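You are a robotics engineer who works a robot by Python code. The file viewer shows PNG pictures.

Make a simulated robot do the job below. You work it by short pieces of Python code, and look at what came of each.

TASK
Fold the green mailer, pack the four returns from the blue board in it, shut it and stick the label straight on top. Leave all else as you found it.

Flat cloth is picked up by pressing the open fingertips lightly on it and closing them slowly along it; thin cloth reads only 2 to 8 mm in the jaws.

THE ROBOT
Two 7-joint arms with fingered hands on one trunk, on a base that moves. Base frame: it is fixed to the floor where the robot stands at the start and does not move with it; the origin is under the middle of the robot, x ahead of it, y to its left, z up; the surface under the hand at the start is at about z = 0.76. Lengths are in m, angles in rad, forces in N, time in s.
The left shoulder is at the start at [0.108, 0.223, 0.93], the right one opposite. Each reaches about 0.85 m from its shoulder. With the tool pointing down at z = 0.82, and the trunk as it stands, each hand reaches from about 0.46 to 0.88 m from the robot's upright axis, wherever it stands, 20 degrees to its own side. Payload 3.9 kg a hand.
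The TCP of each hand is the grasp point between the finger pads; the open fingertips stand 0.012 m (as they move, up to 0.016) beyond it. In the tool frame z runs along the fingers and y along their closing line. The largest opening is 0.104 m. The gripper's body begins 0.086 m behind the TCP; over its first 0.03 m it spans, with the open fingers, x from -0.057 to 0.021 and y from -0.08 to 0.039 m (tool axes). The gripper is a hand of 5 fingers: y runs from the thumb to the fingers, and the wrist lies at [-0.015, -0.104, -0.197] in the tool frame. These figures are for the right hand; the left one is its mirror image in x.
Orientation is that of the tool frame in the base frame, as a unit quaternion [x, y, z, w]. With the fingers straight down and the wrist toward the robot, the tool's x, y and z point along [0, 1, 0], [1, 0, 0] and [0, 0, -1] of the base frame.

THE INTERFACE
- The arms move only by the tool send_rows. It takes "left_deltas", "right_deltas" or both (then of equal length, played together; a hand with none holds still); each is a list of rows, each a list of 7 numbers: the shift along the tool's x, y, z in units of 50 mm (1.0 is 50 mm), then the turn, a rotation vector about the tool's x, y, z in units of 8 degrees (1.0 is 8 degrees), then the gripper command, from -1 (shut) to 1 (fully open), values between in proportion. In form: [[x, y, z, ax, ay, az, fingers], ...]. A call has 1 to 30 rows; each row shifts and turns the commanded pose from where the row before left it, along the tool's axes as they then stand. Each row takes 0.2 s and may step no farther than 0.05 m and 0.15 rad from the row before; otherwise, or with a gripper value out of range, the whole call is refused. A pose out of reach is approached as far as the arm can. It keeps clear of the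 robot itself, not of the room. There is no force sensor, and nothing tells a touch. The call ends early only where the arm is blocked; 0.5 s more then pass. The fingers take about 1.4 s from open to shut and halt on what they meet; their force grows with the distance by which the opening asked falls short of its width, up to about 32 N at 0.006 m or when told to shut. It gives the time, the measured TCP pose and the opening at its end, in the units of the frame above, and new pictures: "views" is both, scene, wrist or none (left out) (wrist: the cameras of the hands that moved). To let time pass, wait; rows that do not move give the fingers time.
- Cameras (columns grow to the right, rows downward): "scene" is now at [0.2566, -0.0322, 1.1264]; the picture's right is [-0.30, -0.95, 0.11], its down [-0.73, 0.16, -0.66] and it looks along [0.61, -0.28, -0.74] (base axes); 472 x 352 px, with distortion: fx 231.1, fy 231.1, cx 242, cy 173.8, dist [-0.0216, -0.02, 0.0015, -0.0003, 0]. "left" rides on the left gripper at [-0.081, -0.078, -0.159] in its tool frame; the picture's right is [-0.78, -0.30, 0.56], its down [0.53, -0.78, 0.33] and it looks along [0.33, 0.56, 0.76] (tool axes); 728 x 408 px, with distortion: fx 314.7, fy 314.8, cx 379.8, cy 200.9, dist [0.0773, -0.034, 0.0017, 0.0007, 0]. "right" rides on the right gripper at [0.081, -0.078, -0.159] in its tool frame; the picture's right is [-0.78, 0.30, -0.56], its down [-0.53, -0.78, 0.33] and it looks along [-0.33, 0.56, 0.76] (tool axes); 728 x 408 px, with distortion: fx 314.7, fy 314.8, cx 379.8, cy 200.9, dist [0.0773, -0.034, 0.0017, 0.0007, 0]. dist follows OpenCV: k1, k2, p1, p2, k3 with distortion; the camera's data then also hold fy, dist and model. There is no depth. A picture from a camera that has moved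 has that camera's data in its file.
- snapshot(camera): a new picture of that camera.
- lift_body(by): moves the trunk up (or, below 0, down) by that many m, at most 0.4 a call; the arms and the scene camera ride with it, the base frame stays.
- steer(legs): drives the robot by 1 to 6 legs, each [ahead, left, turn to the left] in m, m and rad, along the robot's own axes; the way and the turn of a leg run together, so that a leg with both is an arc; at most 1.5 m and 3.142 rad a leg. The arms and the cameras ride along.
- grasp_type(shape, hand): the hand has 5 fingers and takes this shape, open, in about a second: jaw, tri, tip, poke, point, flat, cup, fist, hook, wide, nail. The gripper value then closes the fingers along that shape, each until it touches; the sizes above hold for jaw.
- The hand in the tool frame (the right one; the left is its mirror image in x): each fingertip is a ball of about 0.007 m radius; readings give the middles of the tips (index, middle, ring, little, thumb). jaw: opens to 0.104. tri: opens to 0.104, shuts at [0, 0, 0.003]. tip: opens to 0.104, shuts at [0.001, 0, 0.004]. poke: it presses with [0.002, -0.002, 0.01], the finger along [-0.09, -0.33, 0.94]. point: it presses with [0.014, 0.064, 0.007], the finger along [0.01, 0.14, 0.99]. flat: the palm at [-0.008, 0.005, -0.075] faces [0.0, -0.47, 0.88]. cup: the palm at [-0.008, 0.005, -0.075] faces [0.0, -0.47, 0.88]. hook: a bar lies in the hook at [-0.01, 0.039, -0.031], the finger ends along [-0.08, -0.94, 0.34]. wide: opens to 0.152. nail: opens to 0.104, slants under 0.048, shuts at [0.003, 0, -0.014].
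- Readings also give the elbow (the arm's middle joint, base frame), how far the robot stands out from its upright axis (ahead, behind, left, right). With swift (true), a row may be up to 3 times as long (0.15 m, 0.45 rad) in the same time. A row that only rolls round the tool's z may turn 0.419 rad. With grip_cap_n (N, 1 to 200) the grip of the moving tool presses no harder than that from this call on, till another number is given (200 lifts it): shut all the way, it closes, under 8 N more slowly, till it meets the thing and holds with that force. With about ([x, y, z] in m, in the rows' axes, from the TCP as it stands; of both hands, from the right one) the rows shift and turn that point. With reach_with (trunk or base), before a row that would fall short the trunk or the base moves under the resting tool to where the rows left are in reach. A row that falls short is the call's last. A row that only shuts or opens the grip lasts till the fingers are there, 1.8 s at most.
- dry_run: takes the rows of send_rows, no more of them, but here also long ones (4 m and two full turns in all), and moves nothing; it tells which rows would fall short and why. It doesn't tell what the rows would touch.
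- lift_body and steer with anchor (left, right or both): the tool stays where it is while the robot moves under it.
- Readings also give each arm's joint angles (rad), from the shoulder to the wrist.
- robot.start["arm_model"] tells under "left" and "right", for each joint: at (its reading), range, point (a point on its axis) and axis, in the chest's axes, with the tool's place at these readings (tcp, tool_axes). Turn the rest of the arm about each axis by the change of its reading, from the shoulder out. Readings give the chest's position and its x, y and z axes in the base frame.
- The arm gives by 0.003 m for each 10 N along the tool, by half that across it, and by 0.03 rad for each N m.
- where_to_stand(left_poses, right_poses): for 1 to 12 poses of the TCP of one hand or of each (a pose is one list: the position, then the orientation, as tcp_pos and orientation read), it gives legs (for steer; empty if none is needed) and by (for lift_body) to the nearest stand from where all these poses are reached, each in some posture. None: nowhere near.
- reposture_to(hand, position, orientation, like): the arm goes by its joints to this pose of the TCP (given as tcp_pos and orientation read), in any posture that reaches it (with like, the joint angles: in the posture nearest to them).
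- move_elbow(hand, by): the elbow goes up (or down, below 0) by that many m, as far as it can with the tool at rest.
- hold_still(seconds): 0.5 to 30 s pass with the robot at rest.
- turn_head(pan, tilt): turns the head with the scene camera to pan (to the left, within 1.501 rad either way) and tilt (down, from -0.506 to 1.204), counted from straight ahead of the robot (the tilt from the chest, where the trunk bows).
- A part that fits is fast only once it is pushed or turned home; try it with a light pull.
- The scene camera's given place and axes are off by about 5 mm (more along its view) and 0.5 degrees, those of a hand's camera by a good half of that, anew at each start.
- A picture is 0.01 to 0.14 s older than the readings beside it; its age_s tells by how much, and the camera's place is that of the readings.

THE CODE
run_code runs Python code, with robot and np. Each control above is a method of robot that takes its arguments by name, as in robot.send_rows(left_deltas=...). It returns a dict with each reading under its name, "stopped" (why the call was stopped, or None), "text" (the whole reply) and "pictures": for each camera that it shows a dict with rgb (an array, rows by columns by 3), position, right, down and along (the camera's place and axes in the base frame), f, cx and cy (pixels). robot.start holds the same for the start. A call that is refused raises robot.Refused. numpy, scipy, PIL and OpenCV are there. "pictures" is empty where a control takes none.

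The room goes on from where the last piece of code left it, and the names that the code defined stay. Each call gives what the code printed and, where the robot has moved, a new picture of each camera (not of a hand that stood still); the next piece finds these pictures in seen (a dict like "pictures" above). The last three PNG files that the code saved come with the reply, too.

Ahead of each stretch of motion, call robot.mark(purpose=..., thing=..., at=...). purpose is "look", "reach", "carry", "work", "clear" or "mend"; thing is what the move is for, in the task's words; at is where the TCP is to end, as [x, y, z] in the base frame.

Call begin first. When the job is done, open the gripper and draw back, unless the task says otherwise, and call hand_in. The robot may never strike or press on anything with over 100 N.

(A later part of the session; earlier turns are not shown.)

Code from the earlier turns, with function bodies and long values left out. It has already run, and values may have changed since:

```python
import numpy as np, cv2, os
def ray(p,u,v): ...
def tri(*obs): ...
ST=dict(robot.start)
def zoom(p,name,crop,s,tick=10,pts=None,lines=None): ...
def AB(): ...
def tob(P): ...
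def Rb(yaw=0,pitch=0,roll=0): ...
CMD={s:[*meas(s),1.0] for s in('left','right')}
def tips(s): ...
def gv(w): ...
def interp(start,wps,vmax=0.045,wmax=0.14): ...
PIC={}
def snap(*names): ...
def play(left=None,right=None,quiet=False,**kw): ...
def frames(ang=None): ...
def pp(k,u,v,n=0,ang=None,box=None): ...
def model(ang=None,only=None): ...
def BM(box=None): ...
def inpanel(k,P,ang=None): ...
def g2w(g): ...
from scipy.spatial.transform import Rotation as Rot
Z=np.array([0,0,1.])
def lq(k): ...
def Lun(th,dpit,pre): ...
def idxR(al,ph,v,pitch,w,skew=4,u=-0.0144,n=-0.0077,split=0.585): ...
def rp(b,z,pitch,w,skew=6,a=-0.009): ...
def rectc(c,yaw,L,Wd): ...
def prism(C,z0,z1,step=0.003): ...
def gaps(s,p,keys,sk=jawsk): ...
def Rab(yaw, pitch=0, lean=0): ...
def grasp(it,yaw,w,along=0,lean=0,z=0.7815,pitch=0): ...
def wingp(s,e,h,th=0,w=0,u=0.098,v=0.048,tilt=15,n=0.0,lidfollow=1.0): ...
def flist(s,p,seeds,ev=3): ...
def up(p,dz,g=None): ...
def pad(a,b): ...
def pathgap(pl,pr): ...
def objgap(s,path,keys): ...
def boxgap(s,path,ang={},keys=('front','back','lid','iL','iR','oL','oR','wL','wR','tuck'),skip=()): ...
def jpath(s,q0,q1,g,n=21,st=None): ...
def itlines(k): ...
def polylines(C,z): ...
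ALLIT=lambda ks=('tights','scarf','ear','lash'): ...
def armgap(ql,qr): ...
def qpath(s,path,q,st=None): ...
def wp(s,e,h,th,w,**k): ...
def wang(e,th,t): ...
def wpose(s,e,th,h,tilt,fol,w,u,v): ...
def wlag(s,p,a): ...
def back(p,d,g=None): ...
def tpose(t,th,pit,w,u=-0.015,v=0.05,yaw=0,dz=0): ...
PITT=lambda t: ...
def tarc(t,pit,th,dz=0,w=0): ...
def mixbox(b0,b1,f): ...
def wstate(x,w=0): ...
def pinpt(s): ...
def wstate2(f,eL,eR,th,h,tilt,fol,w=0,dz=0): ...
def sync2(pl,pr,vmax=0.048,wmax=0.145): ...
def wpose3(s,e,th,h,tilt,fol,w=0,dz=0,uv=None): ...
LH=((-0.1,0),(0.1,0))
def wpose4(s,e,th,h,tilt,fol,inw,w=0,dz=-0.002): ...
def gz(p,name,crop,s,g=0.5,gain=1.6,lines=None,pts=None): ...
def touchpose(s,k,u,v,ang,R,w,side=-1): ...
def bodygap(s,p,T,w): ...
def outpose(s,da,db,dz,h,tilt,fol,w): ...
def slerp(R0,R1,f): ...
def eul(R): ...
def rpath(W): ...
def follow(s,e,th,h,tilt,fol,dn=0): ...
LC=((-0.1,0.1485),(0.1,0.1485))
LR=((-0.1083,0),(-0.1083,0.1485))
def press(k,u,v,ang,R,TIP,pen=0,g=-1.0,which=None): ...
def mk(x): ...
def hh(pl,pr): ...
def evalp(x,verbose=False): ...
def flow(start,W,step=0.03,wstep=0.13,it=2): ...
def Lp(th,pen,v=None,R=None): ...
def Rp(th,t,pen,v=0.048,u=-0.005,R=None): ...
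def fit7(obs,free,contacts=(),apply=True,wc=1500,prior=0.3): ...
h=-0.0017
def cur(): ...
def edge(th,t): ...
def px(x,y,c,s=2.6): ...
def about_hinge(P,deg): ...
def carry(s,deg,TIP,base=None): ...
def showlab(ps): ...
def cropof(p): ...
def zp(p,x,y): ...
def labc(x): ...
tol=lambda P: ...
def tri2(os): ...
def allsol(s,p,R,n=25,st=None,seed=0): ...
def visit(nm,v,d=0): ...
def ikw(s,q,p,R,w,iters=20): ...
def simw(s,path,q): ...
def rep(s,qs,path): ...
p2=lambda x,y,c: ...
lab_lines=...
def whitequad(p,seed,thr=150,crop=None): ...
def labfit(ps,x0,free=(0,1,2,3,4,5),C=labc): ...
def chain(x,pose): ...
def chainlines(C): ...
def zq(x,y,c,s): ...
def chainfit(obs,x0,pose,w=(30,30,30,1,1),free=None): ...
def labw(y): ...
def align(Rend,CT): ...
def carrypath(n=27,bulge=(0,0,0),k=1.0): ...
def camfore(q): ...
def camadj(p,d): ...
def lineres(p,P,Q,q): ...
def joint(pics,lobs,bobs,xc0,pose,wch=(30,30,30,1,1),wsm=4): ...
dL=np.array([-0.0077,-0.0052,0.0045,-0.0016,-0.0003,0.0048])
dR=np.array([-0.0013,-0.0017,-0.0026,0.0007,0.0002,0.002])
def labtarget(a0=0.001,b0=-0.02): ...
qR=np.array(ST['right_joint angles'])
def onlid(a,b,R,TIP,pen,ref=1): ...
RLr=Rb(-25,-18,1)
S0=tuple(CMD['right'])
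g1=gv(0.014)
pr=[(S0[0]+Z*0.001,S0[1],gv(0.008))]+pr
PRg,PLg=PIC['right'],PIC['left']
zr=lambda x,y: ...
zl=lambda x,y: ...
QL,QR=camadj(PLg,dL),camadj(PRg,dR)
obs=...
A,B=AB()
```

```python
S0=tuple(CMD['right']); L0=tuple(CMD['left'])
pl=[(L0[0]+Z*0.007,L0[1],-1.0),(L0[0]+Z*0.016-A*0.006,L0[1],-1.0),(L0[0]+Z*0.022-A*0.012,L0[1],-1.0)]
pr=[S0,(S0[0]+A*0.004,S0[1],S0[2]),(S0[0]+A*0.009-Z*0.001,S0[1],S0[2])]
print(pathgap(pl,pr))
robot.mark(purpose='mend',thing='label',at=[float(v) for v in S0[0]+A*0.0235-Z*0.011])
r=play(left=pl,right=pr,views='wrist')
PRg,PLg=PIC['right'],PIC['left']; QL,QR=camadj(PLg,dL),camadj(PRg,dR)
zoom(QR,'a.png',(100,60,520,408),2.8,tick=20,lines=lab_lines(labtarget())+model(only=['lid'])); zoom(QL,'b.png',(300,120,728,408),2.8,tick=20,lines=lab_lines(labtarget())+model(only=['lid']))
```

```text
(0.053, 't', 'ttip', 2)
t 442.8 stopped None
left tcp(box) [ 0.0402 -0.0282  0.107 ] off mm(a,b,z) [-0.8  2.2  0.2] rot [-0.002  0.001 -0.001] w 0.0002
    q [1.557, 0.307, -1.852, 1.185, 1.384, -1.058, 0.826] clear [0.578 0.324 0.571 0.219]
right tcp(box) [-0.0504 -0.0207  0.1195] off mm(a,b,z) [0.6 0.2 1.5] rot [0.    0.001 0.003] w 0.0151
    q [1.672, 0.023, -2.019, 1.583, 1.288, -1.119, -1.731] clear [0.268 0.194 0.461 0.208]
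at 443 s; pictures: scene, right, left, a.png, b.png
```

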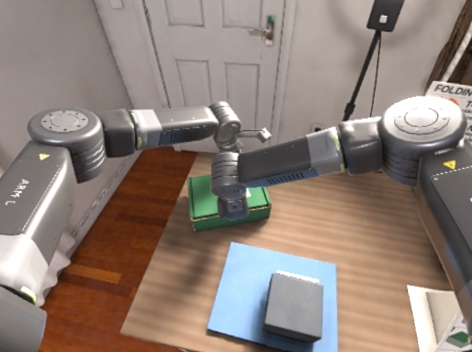

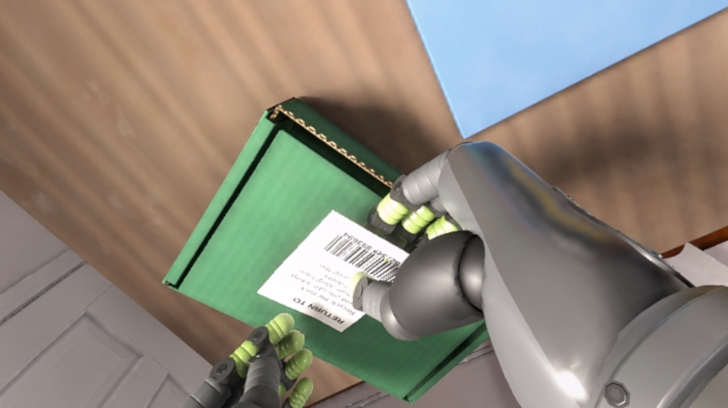

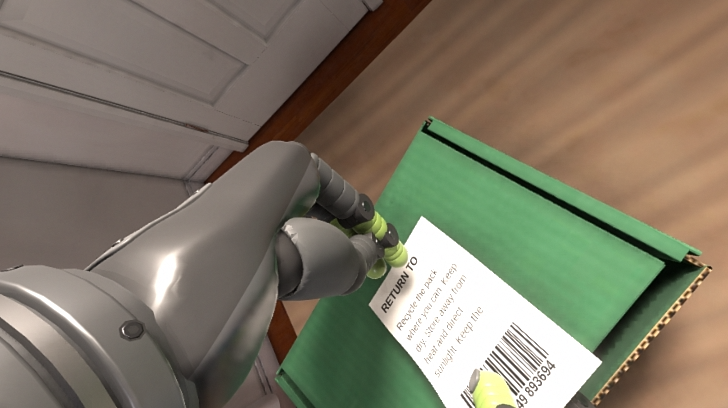

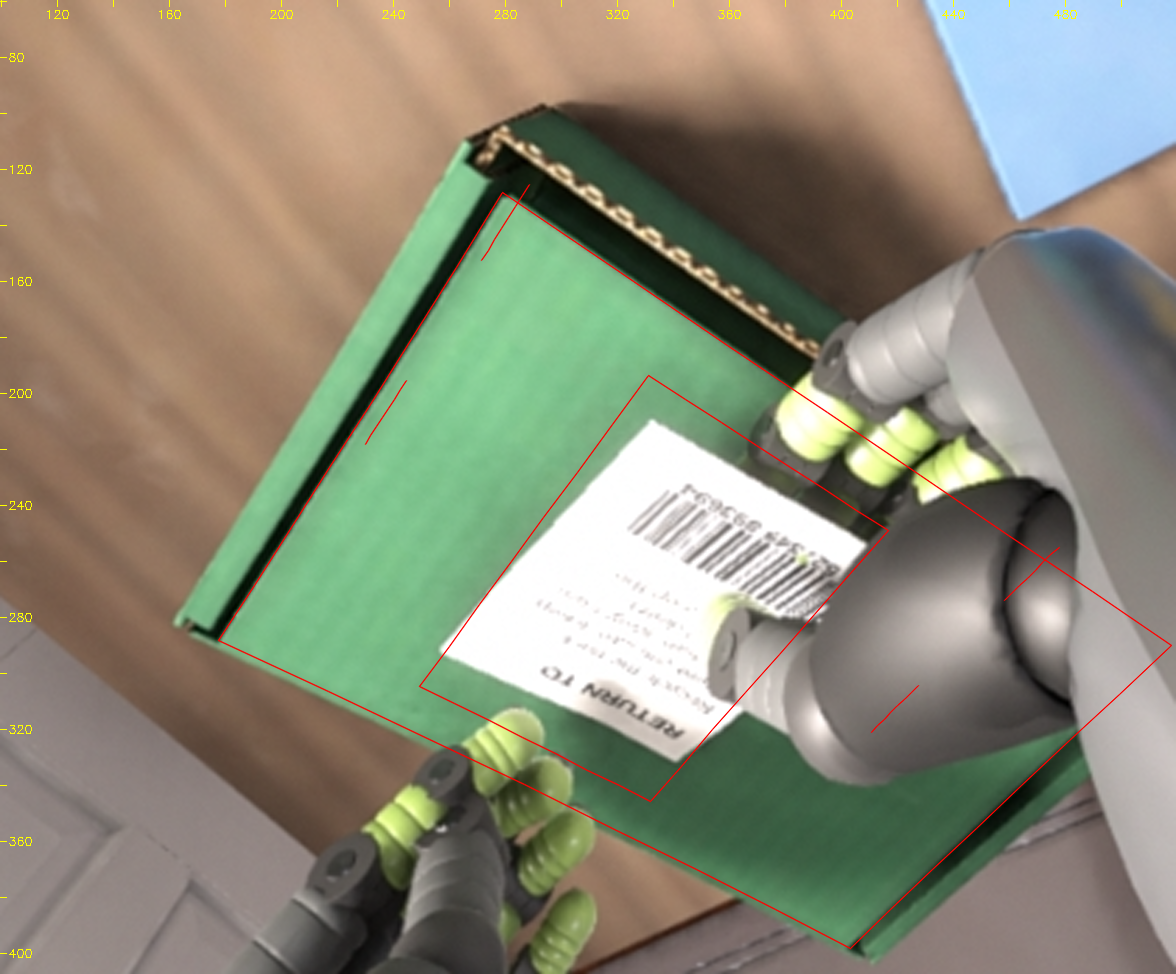

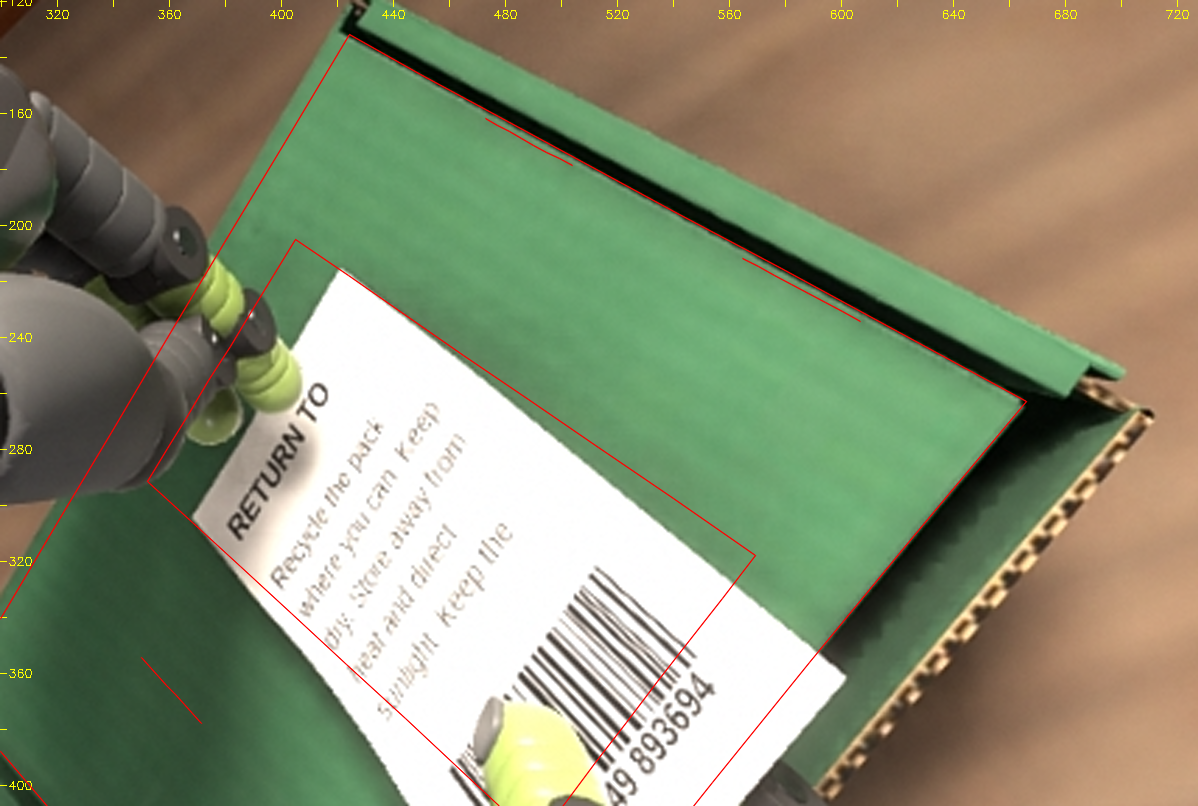

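```python
S0=tuple(CMD['right'])
pr=[(S0[0]+A*a+Z*z+B*b,S0[1],S0[2]) for a,z,b in((0.005,-0.002,0.0003),(0.010,-0.006,0.0006),(0.0135,-0.0105,0.001))]
print([boxgap('right',[y],{},('lid','front'))[:2] for y in pr],pathgap([tuple(CMD['left'])],pr))
r=play(right=pr,views='wrist'); snap('left')
PRg,PLg=PIC['right'],PIC['left']; QL,QR=camadj(PLg,dL),camadj(PRg,dR)
zoom(QR,'a.png',(100,60,520,408),2.8,tick=20,lines=lab_lines(labtarget())+model(only=['lid'])); zoom(QL,'b.png',(300,120,728,408),2.8,tick=20,lines=lab_lines(labtarget())+model(only=['lid']))
print(np.round(tob(tips('right')),4))
```

```text
[(0.017, 'mtip'), (0.012, 'mtip'), (0.008, 'mtip')] (0.04, 't', 'ttip', 2)
t 443.9 stopped None
right tcp(box) [-0.0374 -0.0186  0.1083] off mm(a,b,z) [0.1 1.3 0.8] rot [0.    0.001 0.003] w 0.0151
    q [1.641, 0.002, -2.025, 1.51, 1.288, -1.101, -1.775] clear [0.267 0.196 0.463 0.196]
[[-0.0423 -0.0251  0.0954]
 [-0.0421 -0.0084  0.0927]
 [-0.0454  0.0074  0.0943]
 [-0.0556  0.025   0.0982]
 [-0.0265 -0.0182  0.1188]]
at 444 s; pictures: scene, right, a.png, b.png
```

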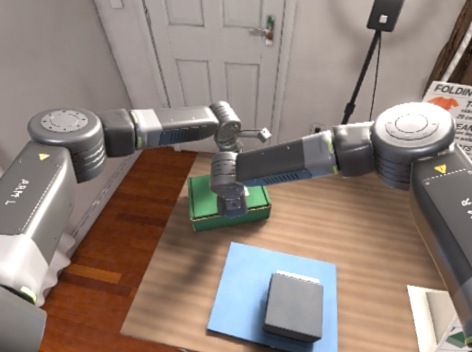

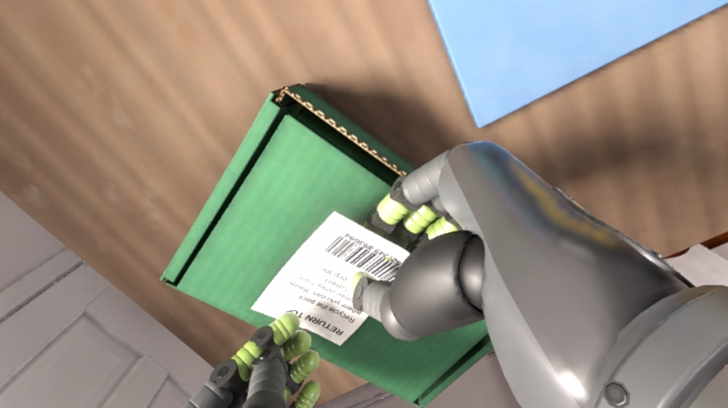

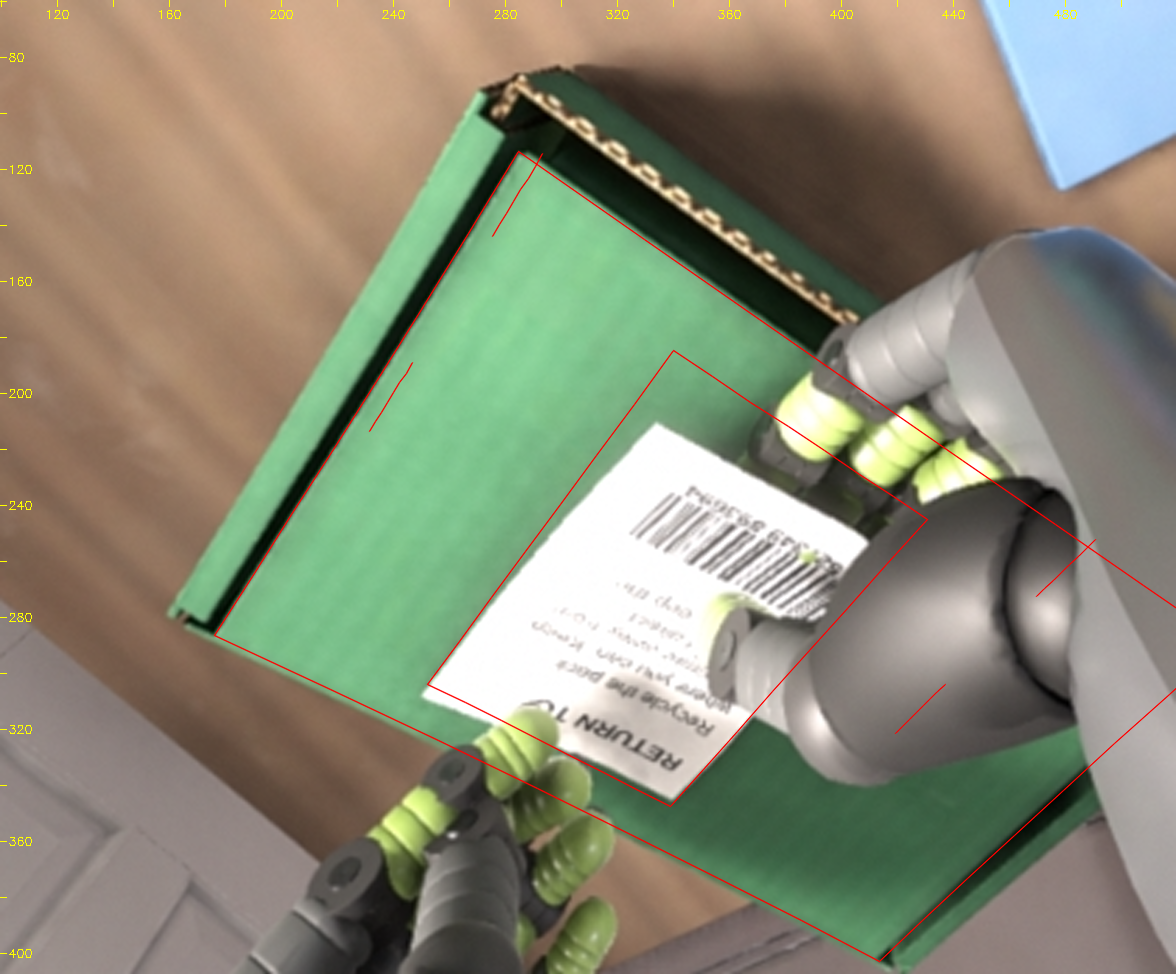

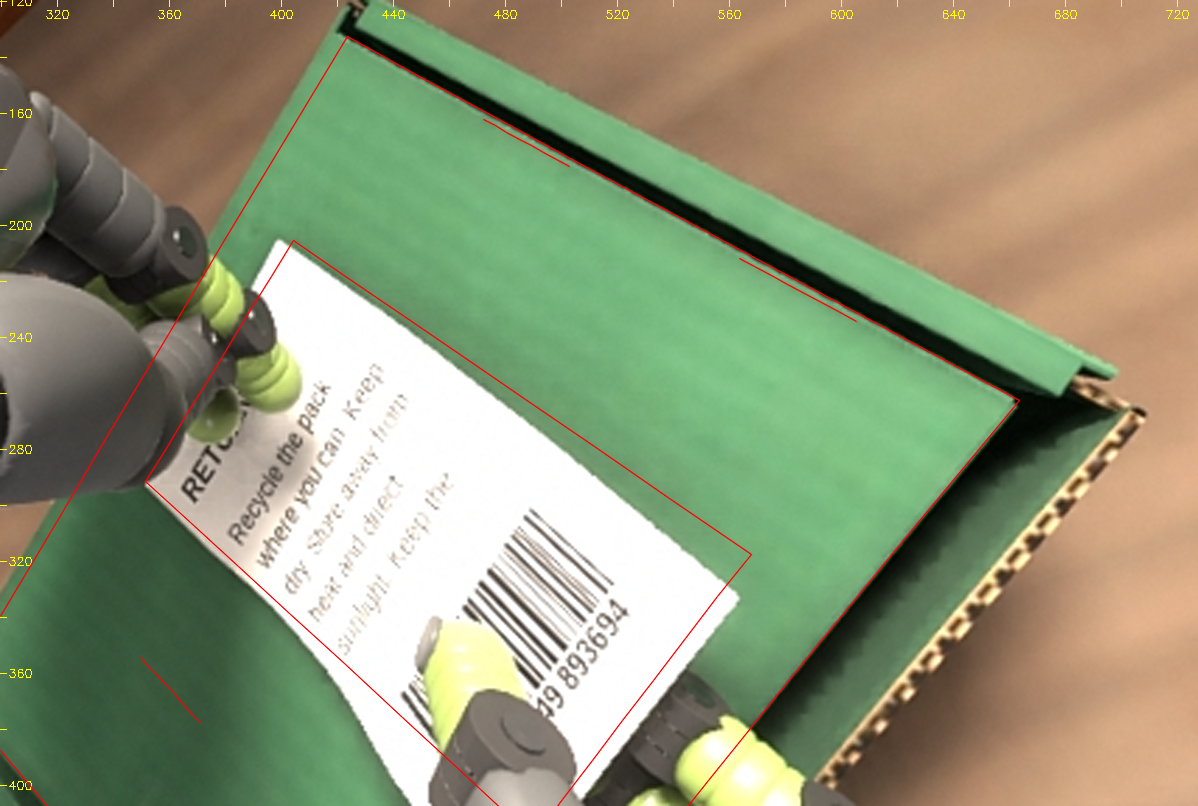

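```python
def onl(p,u,v,n=-0.0022):
    o,w=ray(p,u,v); O=pp('lid',0,0,n); N=BM()@frames()['lid'][3]; return o+w*((O-o)@N)/(w@N)
for nm,a,b in[('free R',zl(279,239),zr(422,695)),('free L',zl(146,483),zr(675,799)),('end R',zl(738,598),zr(657,423))]:
    X,e=tri((QL,*a),(QR,*b)); print(nm,np.round(tob(X),4),np.round(e,4),'on lid L',np.round(tob(onl(QL,*a)),4),'R',np.round(tob(onl(QR,*b)),4))
print('hinge',np.round(tob(onl(QR,*zr(211,636))),4),np.round(tob(onl(QR,*zr(880,965))),4),np.round(tob(onl(QL,*zl(340,32))),4))
zoom(PRg,'a.png',(230,190,420,370),6,tick=10); zoom(PLg,'b.png',(330,190,600,408),4.5,tick=10)
```

```text
free R [ 0.0609 -0.057   0.0835] [0.0006 0.0006] on lid L [ 0.0614 -0.0563  0.0823] R [ 0.0619 -0.0574  0.0823]
free L [0.0592 0.0202 0.078 ] [0.0003 0.0003] on lid L [0.0577 0.0183 0.0821] R [0.055  0.0176 0.082 ]
end R [-0.0532 -0.056   0.1091] [0.0003 0.0003] on lid L [-0.0588 -0.0494  0.0781] R [-0.0388 -0.0511  0.0788]
hinge [ 0.0737 -0.1085  0.0827] [0.0743 0.1075 0.0827] [ 0.0763 -0.1081  0.0828]
at 444 s; pictures: a.png, b.png
```

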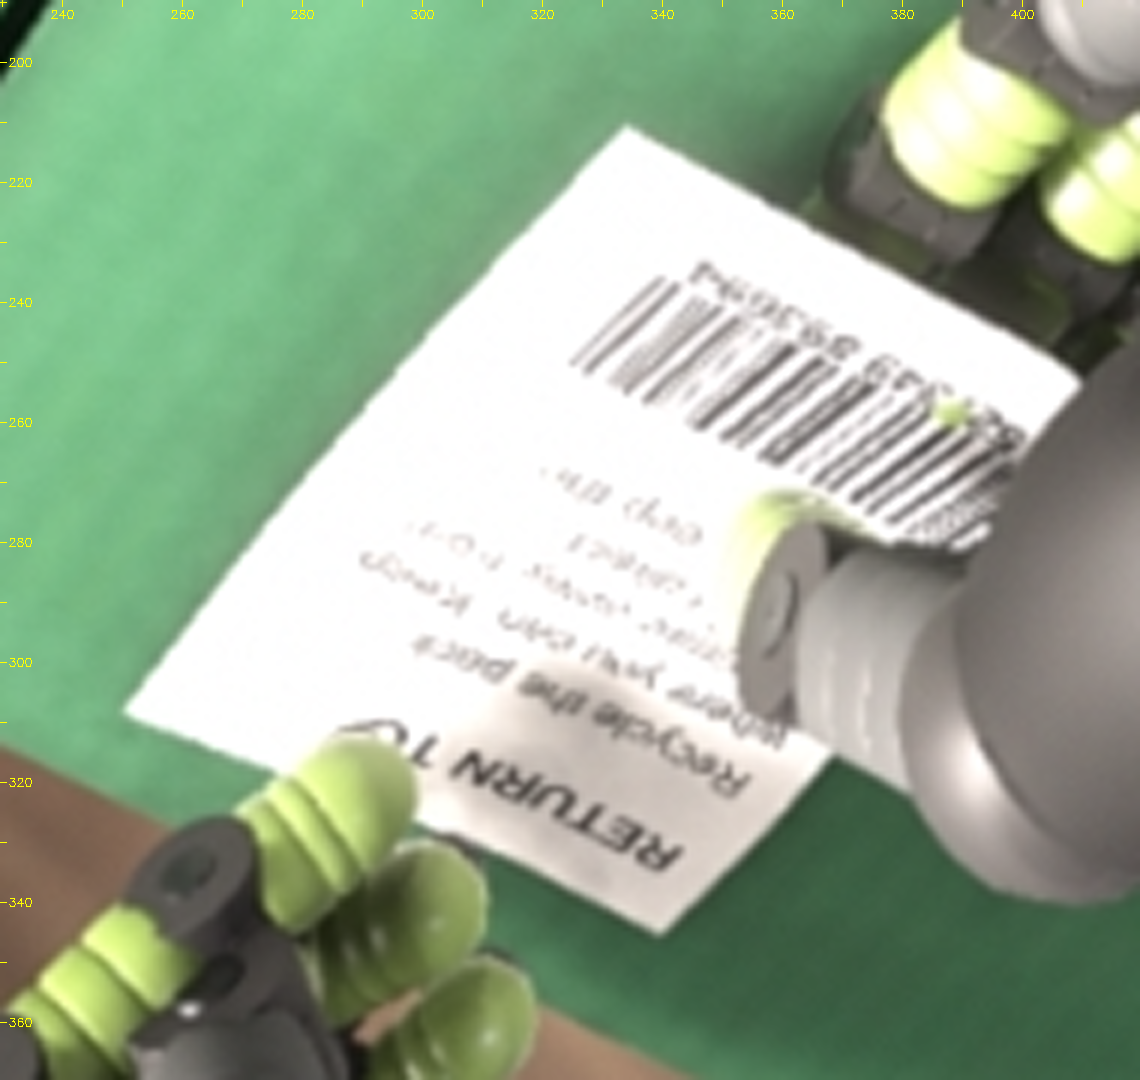

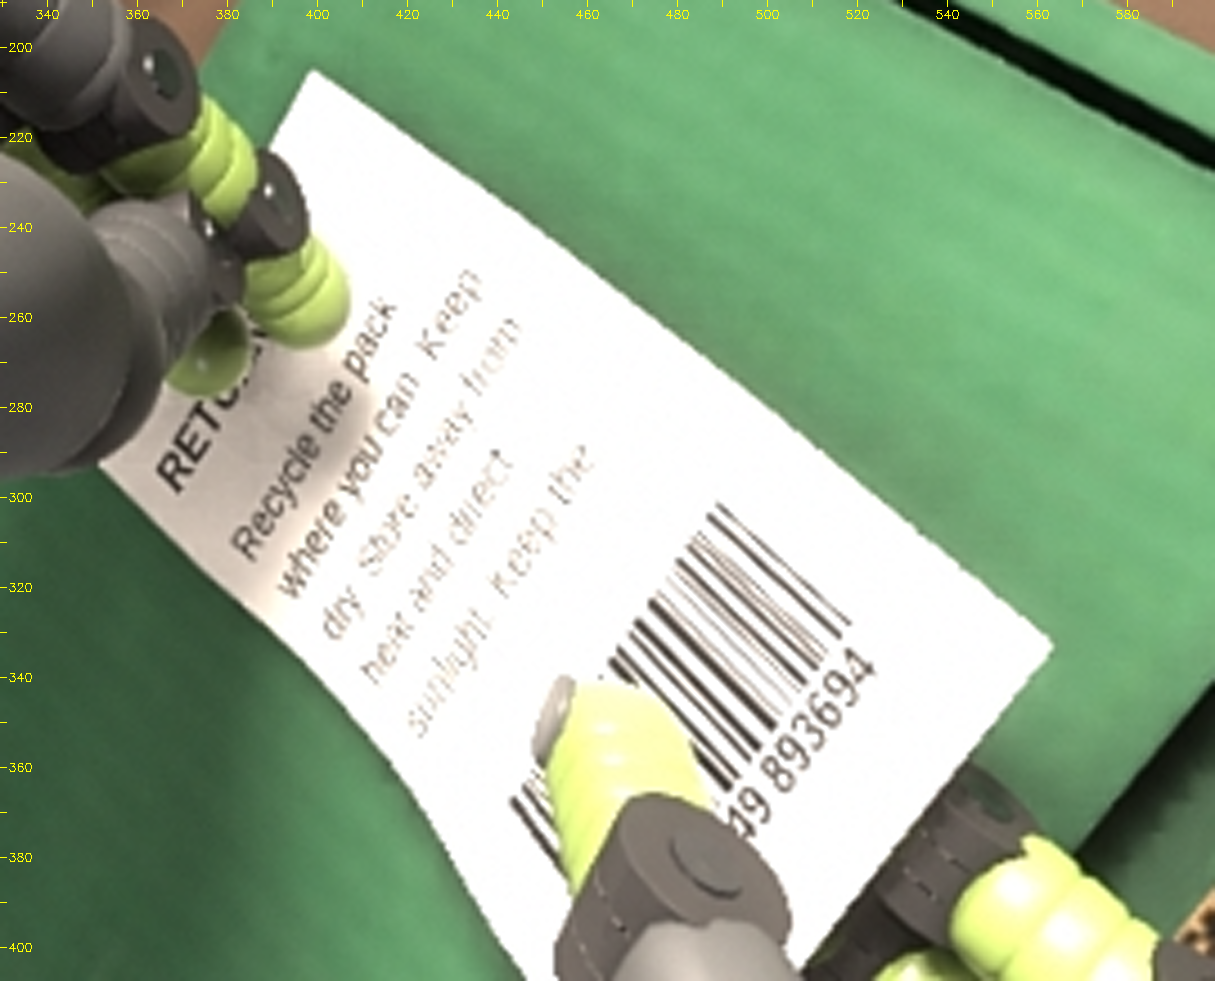

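```python
qL=np.array(ST['left_joint angles']); qR=np.array(ST['right_joint angles']); TLm=np.array(ST['left_fingertips']); Nl=-(BM()@frames()['lid'][3])
S0=tuple(CMD['right']); w0=g2w(S0[2])
def opened(w,R=None,d=np.zeros(3)):
    R=S0[1] if R is None else R; tip=S0[0]+S0[1]@np.array([0,w0/2+0.007,0.004]); return (tip+d-R@np.array([0,w/2+0.007,0.004]),R,gv(w))
for Rr_,a_ in[(RLr,0.038),(Rb(-25,-25,0),0.038),(Rb(-40,-25,-3),0.036),(Rb(-55,-15,-3),0.034),(Rb(-70,-5,-3),0.034)]:
    y,hg=onlid(a_,-0.021,Rr_,TLm,0.006); q=simw('left',interp(tuple(CMD['left']),[y]),qL)[-1]
    print(eul(Rr_),np.round(hg,4),'q4 %.2f'%q[3],[hh(y,opened(w)) for w in(0.014,0.04,0.06,0.08)])
print([boxgap('right',[opened(w)],{},('lid','front'))[:2] for w in(0.014,0.04,0.06,0.08)])
```

```text
[-25.2 -18.    1. ] [0.0017 0.0028 0.0012 0.011  0.    ] q4 1.18 [(0.034, 't', 'ttip'), (0.017, 't', 'ttip'), (0.008, 't', 'ttip'), (0.001, 't', 'ttip')]
[-25. -25.  -0.] [0.0041 0.0047 0.0024 0.0111 0.    ] q4 1.01 [(0.037, 't', 'ttip'), (0.024, 't', 'ttip'), (0.015, 't', 'ttip'), (0.01, 't', 'ttip')]
[-40. -25.  -3.] [0.0043 0.004  0.0007 0.0087 0.    ] q4 1.00 [(0.035, 't', 'ttip'), (0.021, 't', 'ttip'), (0.012, 't', 'ttip'), (0.007, 't', 'ttip')]
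[-55. -15.  -3.] [0.003  0.0028 0.     0.009  0.002 ] q4 1.19 [(0.031, 't', 'ttip'), (0.013, 't', 'ttip'), (0.002, 't', 'ttip'), (-0.008, 't', 'ttip')]
[-70.  -5.  -3.] [0.0023 0.0022 0.     0.0097 0.0046] q4 1.27 [(0.004, 'c', 'w'), (-0.005, 'c', 'w'), (-0.012, 'c', 'w'), (-0.018, 'c', 'w')]
[(0.008, 'mtip'), (0.008, 'mtip'), (0.008, 'mtip'), (0.008, 'mtip')]
at 444 s; pictures: none, as the robot has not moved
```

```python
RLs=Rb(-25,-20,2); yT,hg=onlid(0.040,-0.021,RLs,TLm,0.0075); print(np.round(hg,4))
L0=tuple(CMD['left']); pl=interp(L0,[(yT[0]+Z*0.012,RLs,-1.0,1),yT+(3,)])+[yT]
robot.mark(purpose='work',thing='label',at=[float(v) for v in yT[0]])
r=play(left=pl,views='none'); print(np.round(tob(tips('left')),4))
snap('right'); PRh0=PIC['right']
Rt=Rot.from_rotvec(-B*np.radians(4)).as_matrix()@S0[1]; print(eul(Rt),eul(S0[1]))
pr=[opened(w,slerp(S0[1],Rt,(w-w0)/(0.05-w0)),Z*0.001) for w in(0.023,0.032,0.041,0.05)]
print(pathgap([yT],pr),boxgap('right',pr,{},('lid','front')))
robot.mark(purpose='clear',thing='label',at=[float(v) for v in pr[-1][0]])
r=play(right=pr,views='wrist'); snap('left'); print(np.round(tob(tips('right')),4))
PRg,PLg=PIC['right'],PIC['left']; QL,QR=camadj(PLg,dL),camadj(PRg,dR)
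zoom(camadj(PRh0,dR),'c.png',(200,130,500,408),3.5,tick=20,lines=lab_lines(labtarget()))
zoom(QR,'a.png',(200,130,500,408),3.5,tick=20,lines=lab_lines(labtarget())); zoom(QL,'b.png',(300,120,728,408),2.8,tick=20,lines=lab_lines(labtarget())+model(only=['lid']))
```

```text
[0.0023 0.0035 0.0022 0.012  0.    ]
t 445.1 stopped None
left tcp(box) [ 0.0372 -0.0297  0.0891] off mm(a,b,z) [-0.1  0.2  6.5] rot [-0.005 -0.005  0.002] w 0.0002
    q [1.52, 0.271, -1.852, 1.124, 1.386, -1.065, 0.798] clear [0.573 0.315 0.568 0.203]
[[ 0.032  -0.0349  0.089 ]
 [ 0.0399 -0.0208  0.0905]
 [ 0.0513 -0.0057  0.0895]
 [ 0.0627  0.0043  0.0997]
 [ 0.0509 -0.0369  0.0893]]
[-176.1  -58.9    7.4] [-176.5  -54.9    6.9]
(0.02, 't', 'ttip', 3) (0.009, 'mtip', 0)
t 446.4 stopped None
right tcp(box) [-0.03   -0.0192  0.1248] off mm(a,b,z) [-0.8  0.   0.6] rot [0.004 0.004 0.003] w 0.0479
    q [1.665, 0.01, -2.023, 1.539, 1.227, -1.089, -1.723] clear [0.271 0.206 0.466 0.21 ]
[[-0.0441 -0.0261  0.0958]
 [-0.0432 -0.0094  0.0948]
 [-0.0464  0.0065  0.0944]
 [-0.0563  0.0232  0.0991]
 [-0.0108 -0.0183  0.151 ]]
at 446 s; pictures: scene, right, left, c.png, a.png, b.png
```

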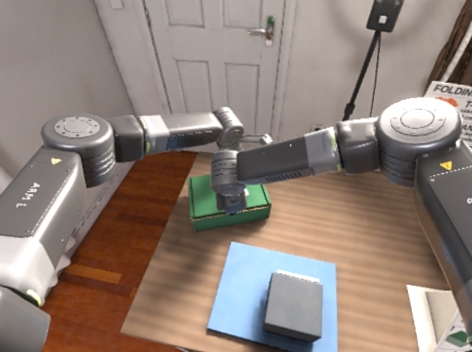

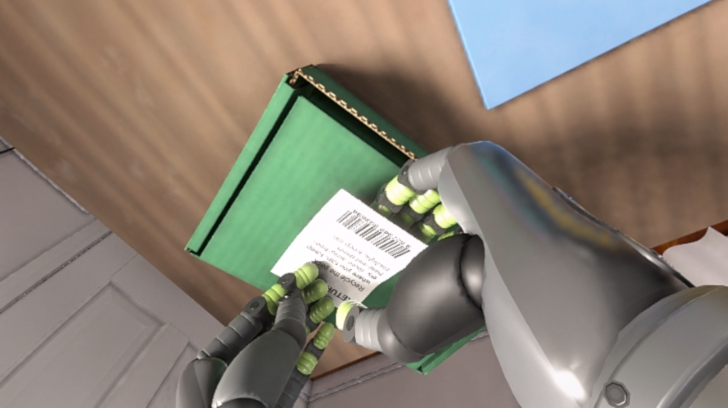

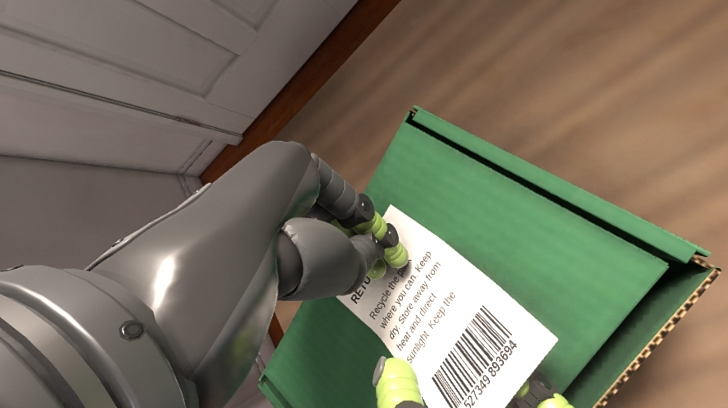

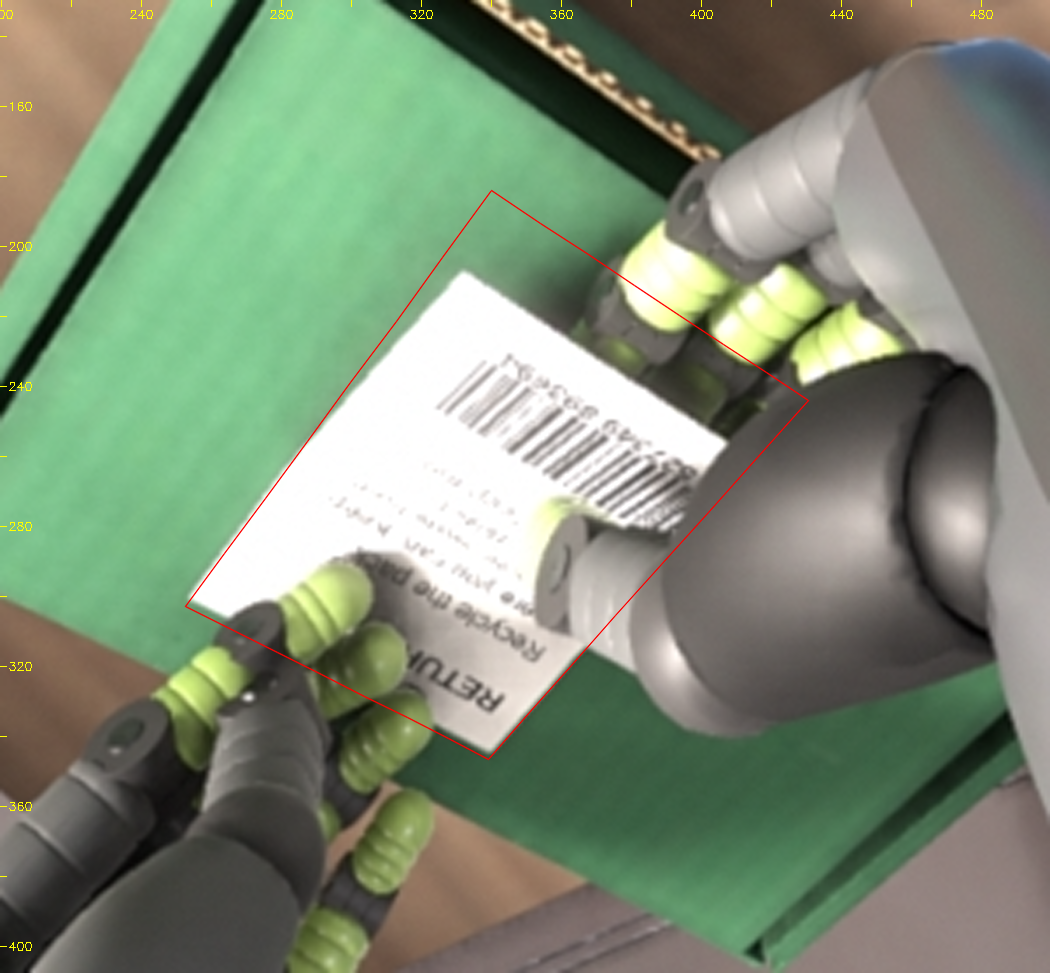

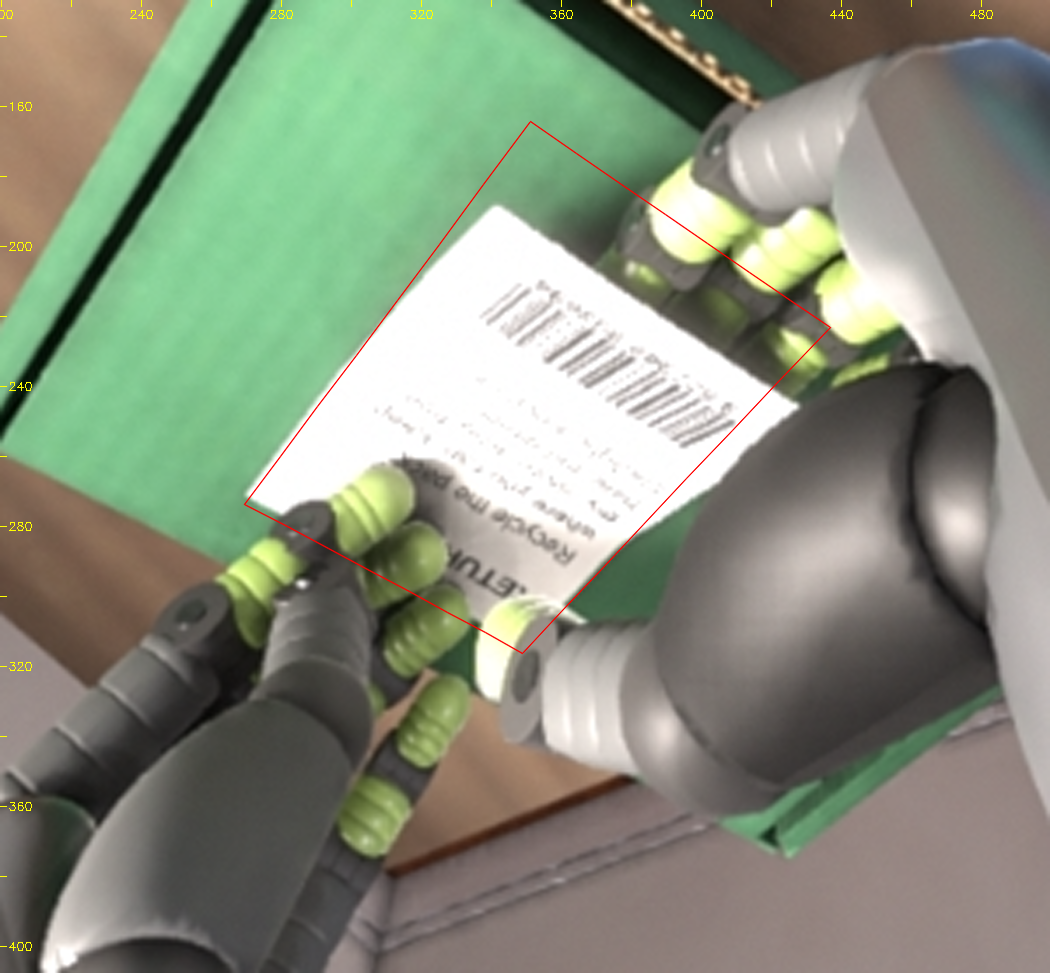

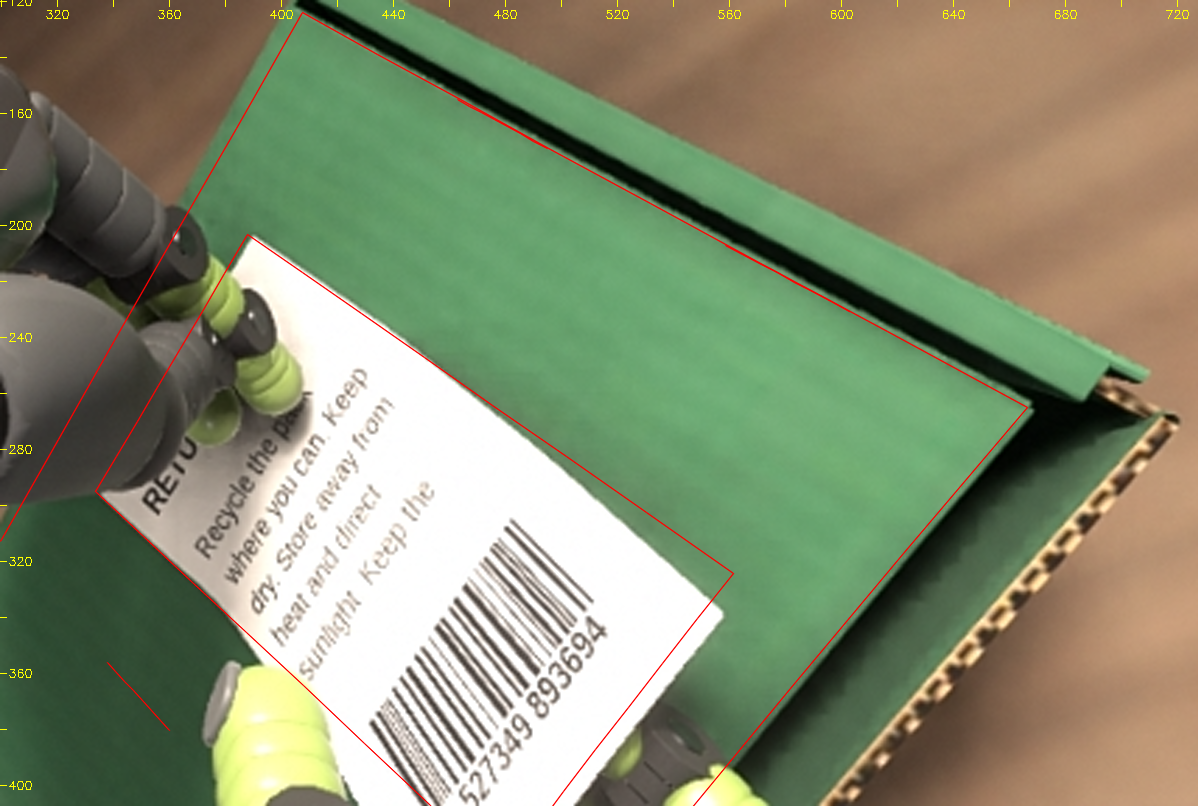

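```python
S1=tuple(CMD['right'])
endR0=tri((QL,*zl(723,614)),(QR,*zq(497,205,(200,130),3.5)))[0]; print('end R',np.round(tob(endR0),4))
pr=[(S1[0]-A*0.003,S1[1],S1[2]),(S1[0]-A*0.006,S1[1],S1[2])]
r=play(right=pr,views='wrist'); snap('left'); print(np.round(tob(tips('right')),4))
PLh=PLg; PRg,PLg=PIC['right'],PIC['left']; QL,QR=camadj(PLg,dL),camadj(PRg,dR)
zoom(QR,'a.png',(200,130,500,408),3.5,tick=20,lines=lab_lines(labtarget()),pts=endR0[None]); zoom(QL,'b.png',(300,120,728,408),2.8,tick=20,lines=lab_lines(labtarget())+model(only=['lid']),pts=endR0[None])
```

```text
end R [-0.0524 -0.0585  0.1097]
t 447.0 stopped None
right tcp(box) [-0.0359 -0.0204  0.1237] off mm(a,b,z) [-0.7 -1.2 -0.5] rot [0.003 0.003 0.002] w 0.0486
    q [1.669, 0.017, -2.023, 1.566, 1.218, -1.096, -1.705] clear [0.271 0.202 0.465 0.211]
[[-0.0499 -0.0273  0.0947]
 [-0.049  -0.0106  0.0937]
 [-0.0519  0.0068  0.0942]
 [-0.0621  0.022   0.0979]
 [-0.0164 -0.0198  0.1495]]
at 447 s; pictures: scene, right, a.png, b.png
```

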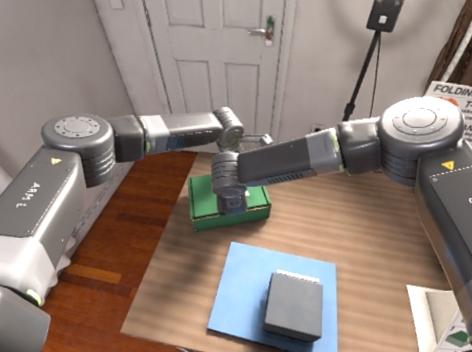

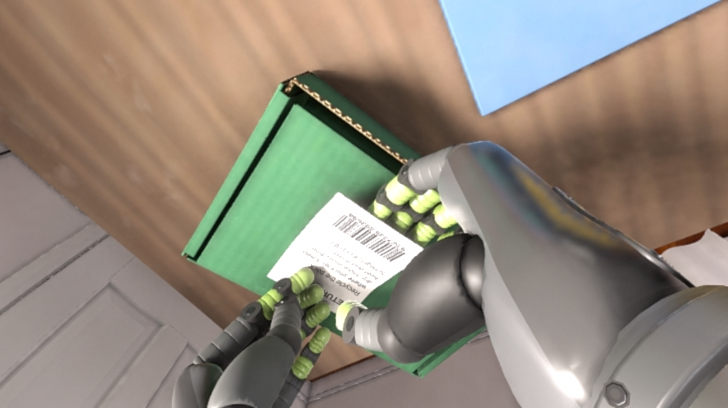

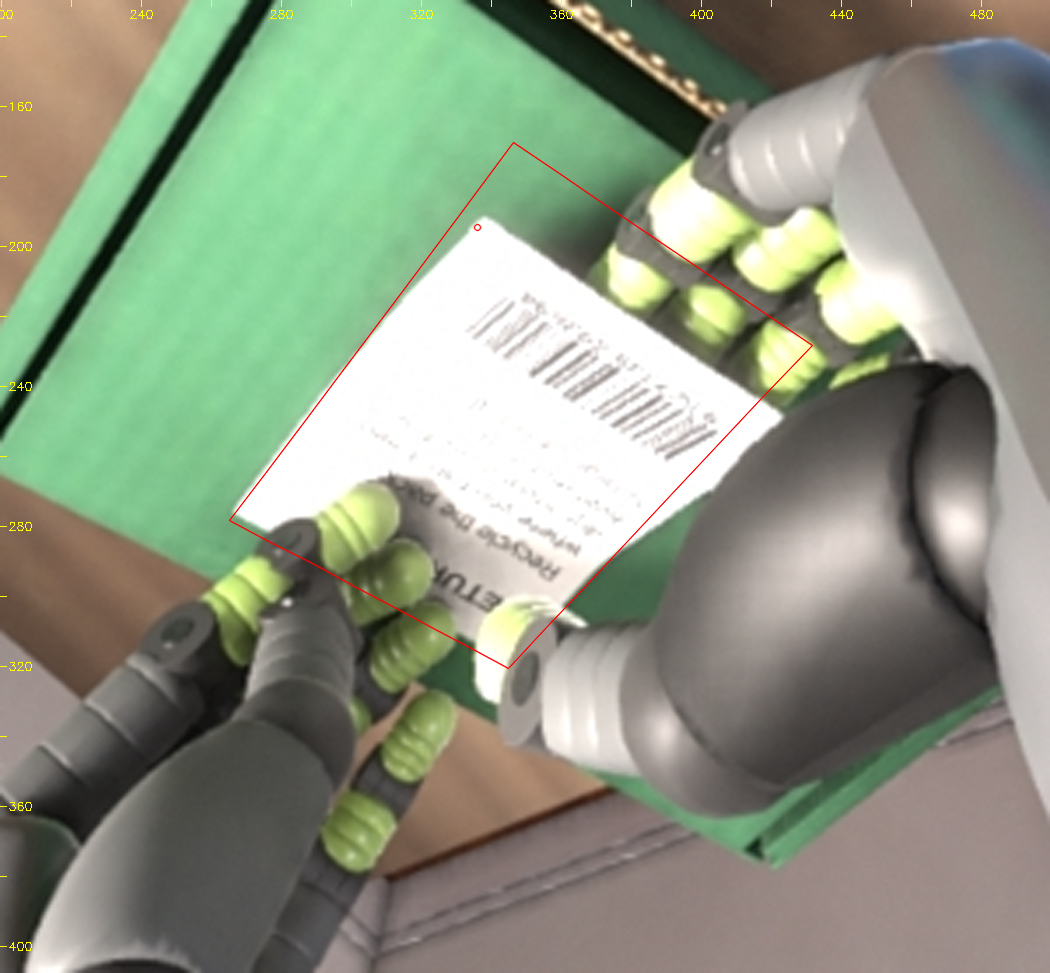

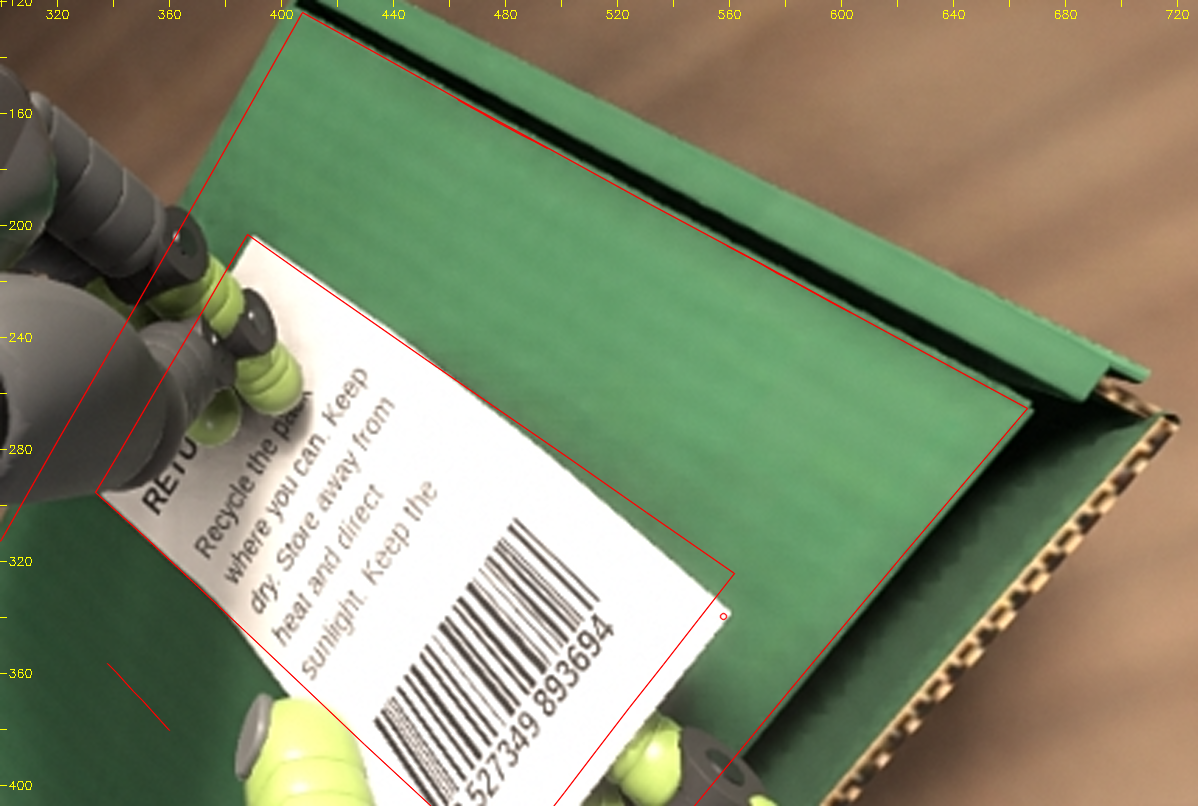

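```python
S1=tuple(CMD['right']); qR=np.array(ST['right_joint angles'])
pr=[(S1[0]-A*a+Z*z,S1[1],S1[2]) for a,z in((0.006,0.0),(0.013,0.001),(0.021,0.004),(0.026,0.012))]
print([boxgap('right',[y],{},('lid','front'))[:2] for y in pr],rep('right',simw('right',pr,qR),pr))
r=play(right=pr,views='wrist'); snap('left'); print(np.round(tob(tips('right')),4))
PRg,PLg=PIC['right'],PIC['left']; QL,QR=camadj(PLg,dL),camadj(PRg,dR)
zoom(QR,'a.png',(150,100,500,408),3.2,tick=20,lines=lab_lines(labtarget())+model(only=['lid'])); zoom(QL,'b.png',(300,120,728,408),2.8,tick=20,lines=lab_lines(labtarget())+model(only=['lid']))
```

```text
[(0.009, 'mtip'), (0.011, 'mtip'), (0.014, 'mtip'), (0.021, 'mtip')] card 0.269 prn 0.190 tab 0.208 marg 0.42 |q6| 1.10 err 0.000 q [ 1.7   0.05 -2.02  1.68  1.2  -1.13 -1.63]
t 448.3 stopped None
right tcp(box) [-0.0619 -0.0192  0.1358] off mm(a,b,z) [-0.6  0.  -0.4] rot [0.003 0.003 0.002] w 0.0486
    q [1.7, 0.049, -2.014, 1.686, 1.197, -1.133, -1.623] clear [0.27  0.194 0.462 0.222]
[[-0.0759 -0.0261  0.1068]
 [-0.075  -0.0094  0.1058]
 [-0.0779  0.008   0.1063]
 [-0.088   0.0232  0.11  ]
 [-0.0424 -0.0186  0.1616]]
at 448 s; pictures: scene, right, a.png, b.png
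```

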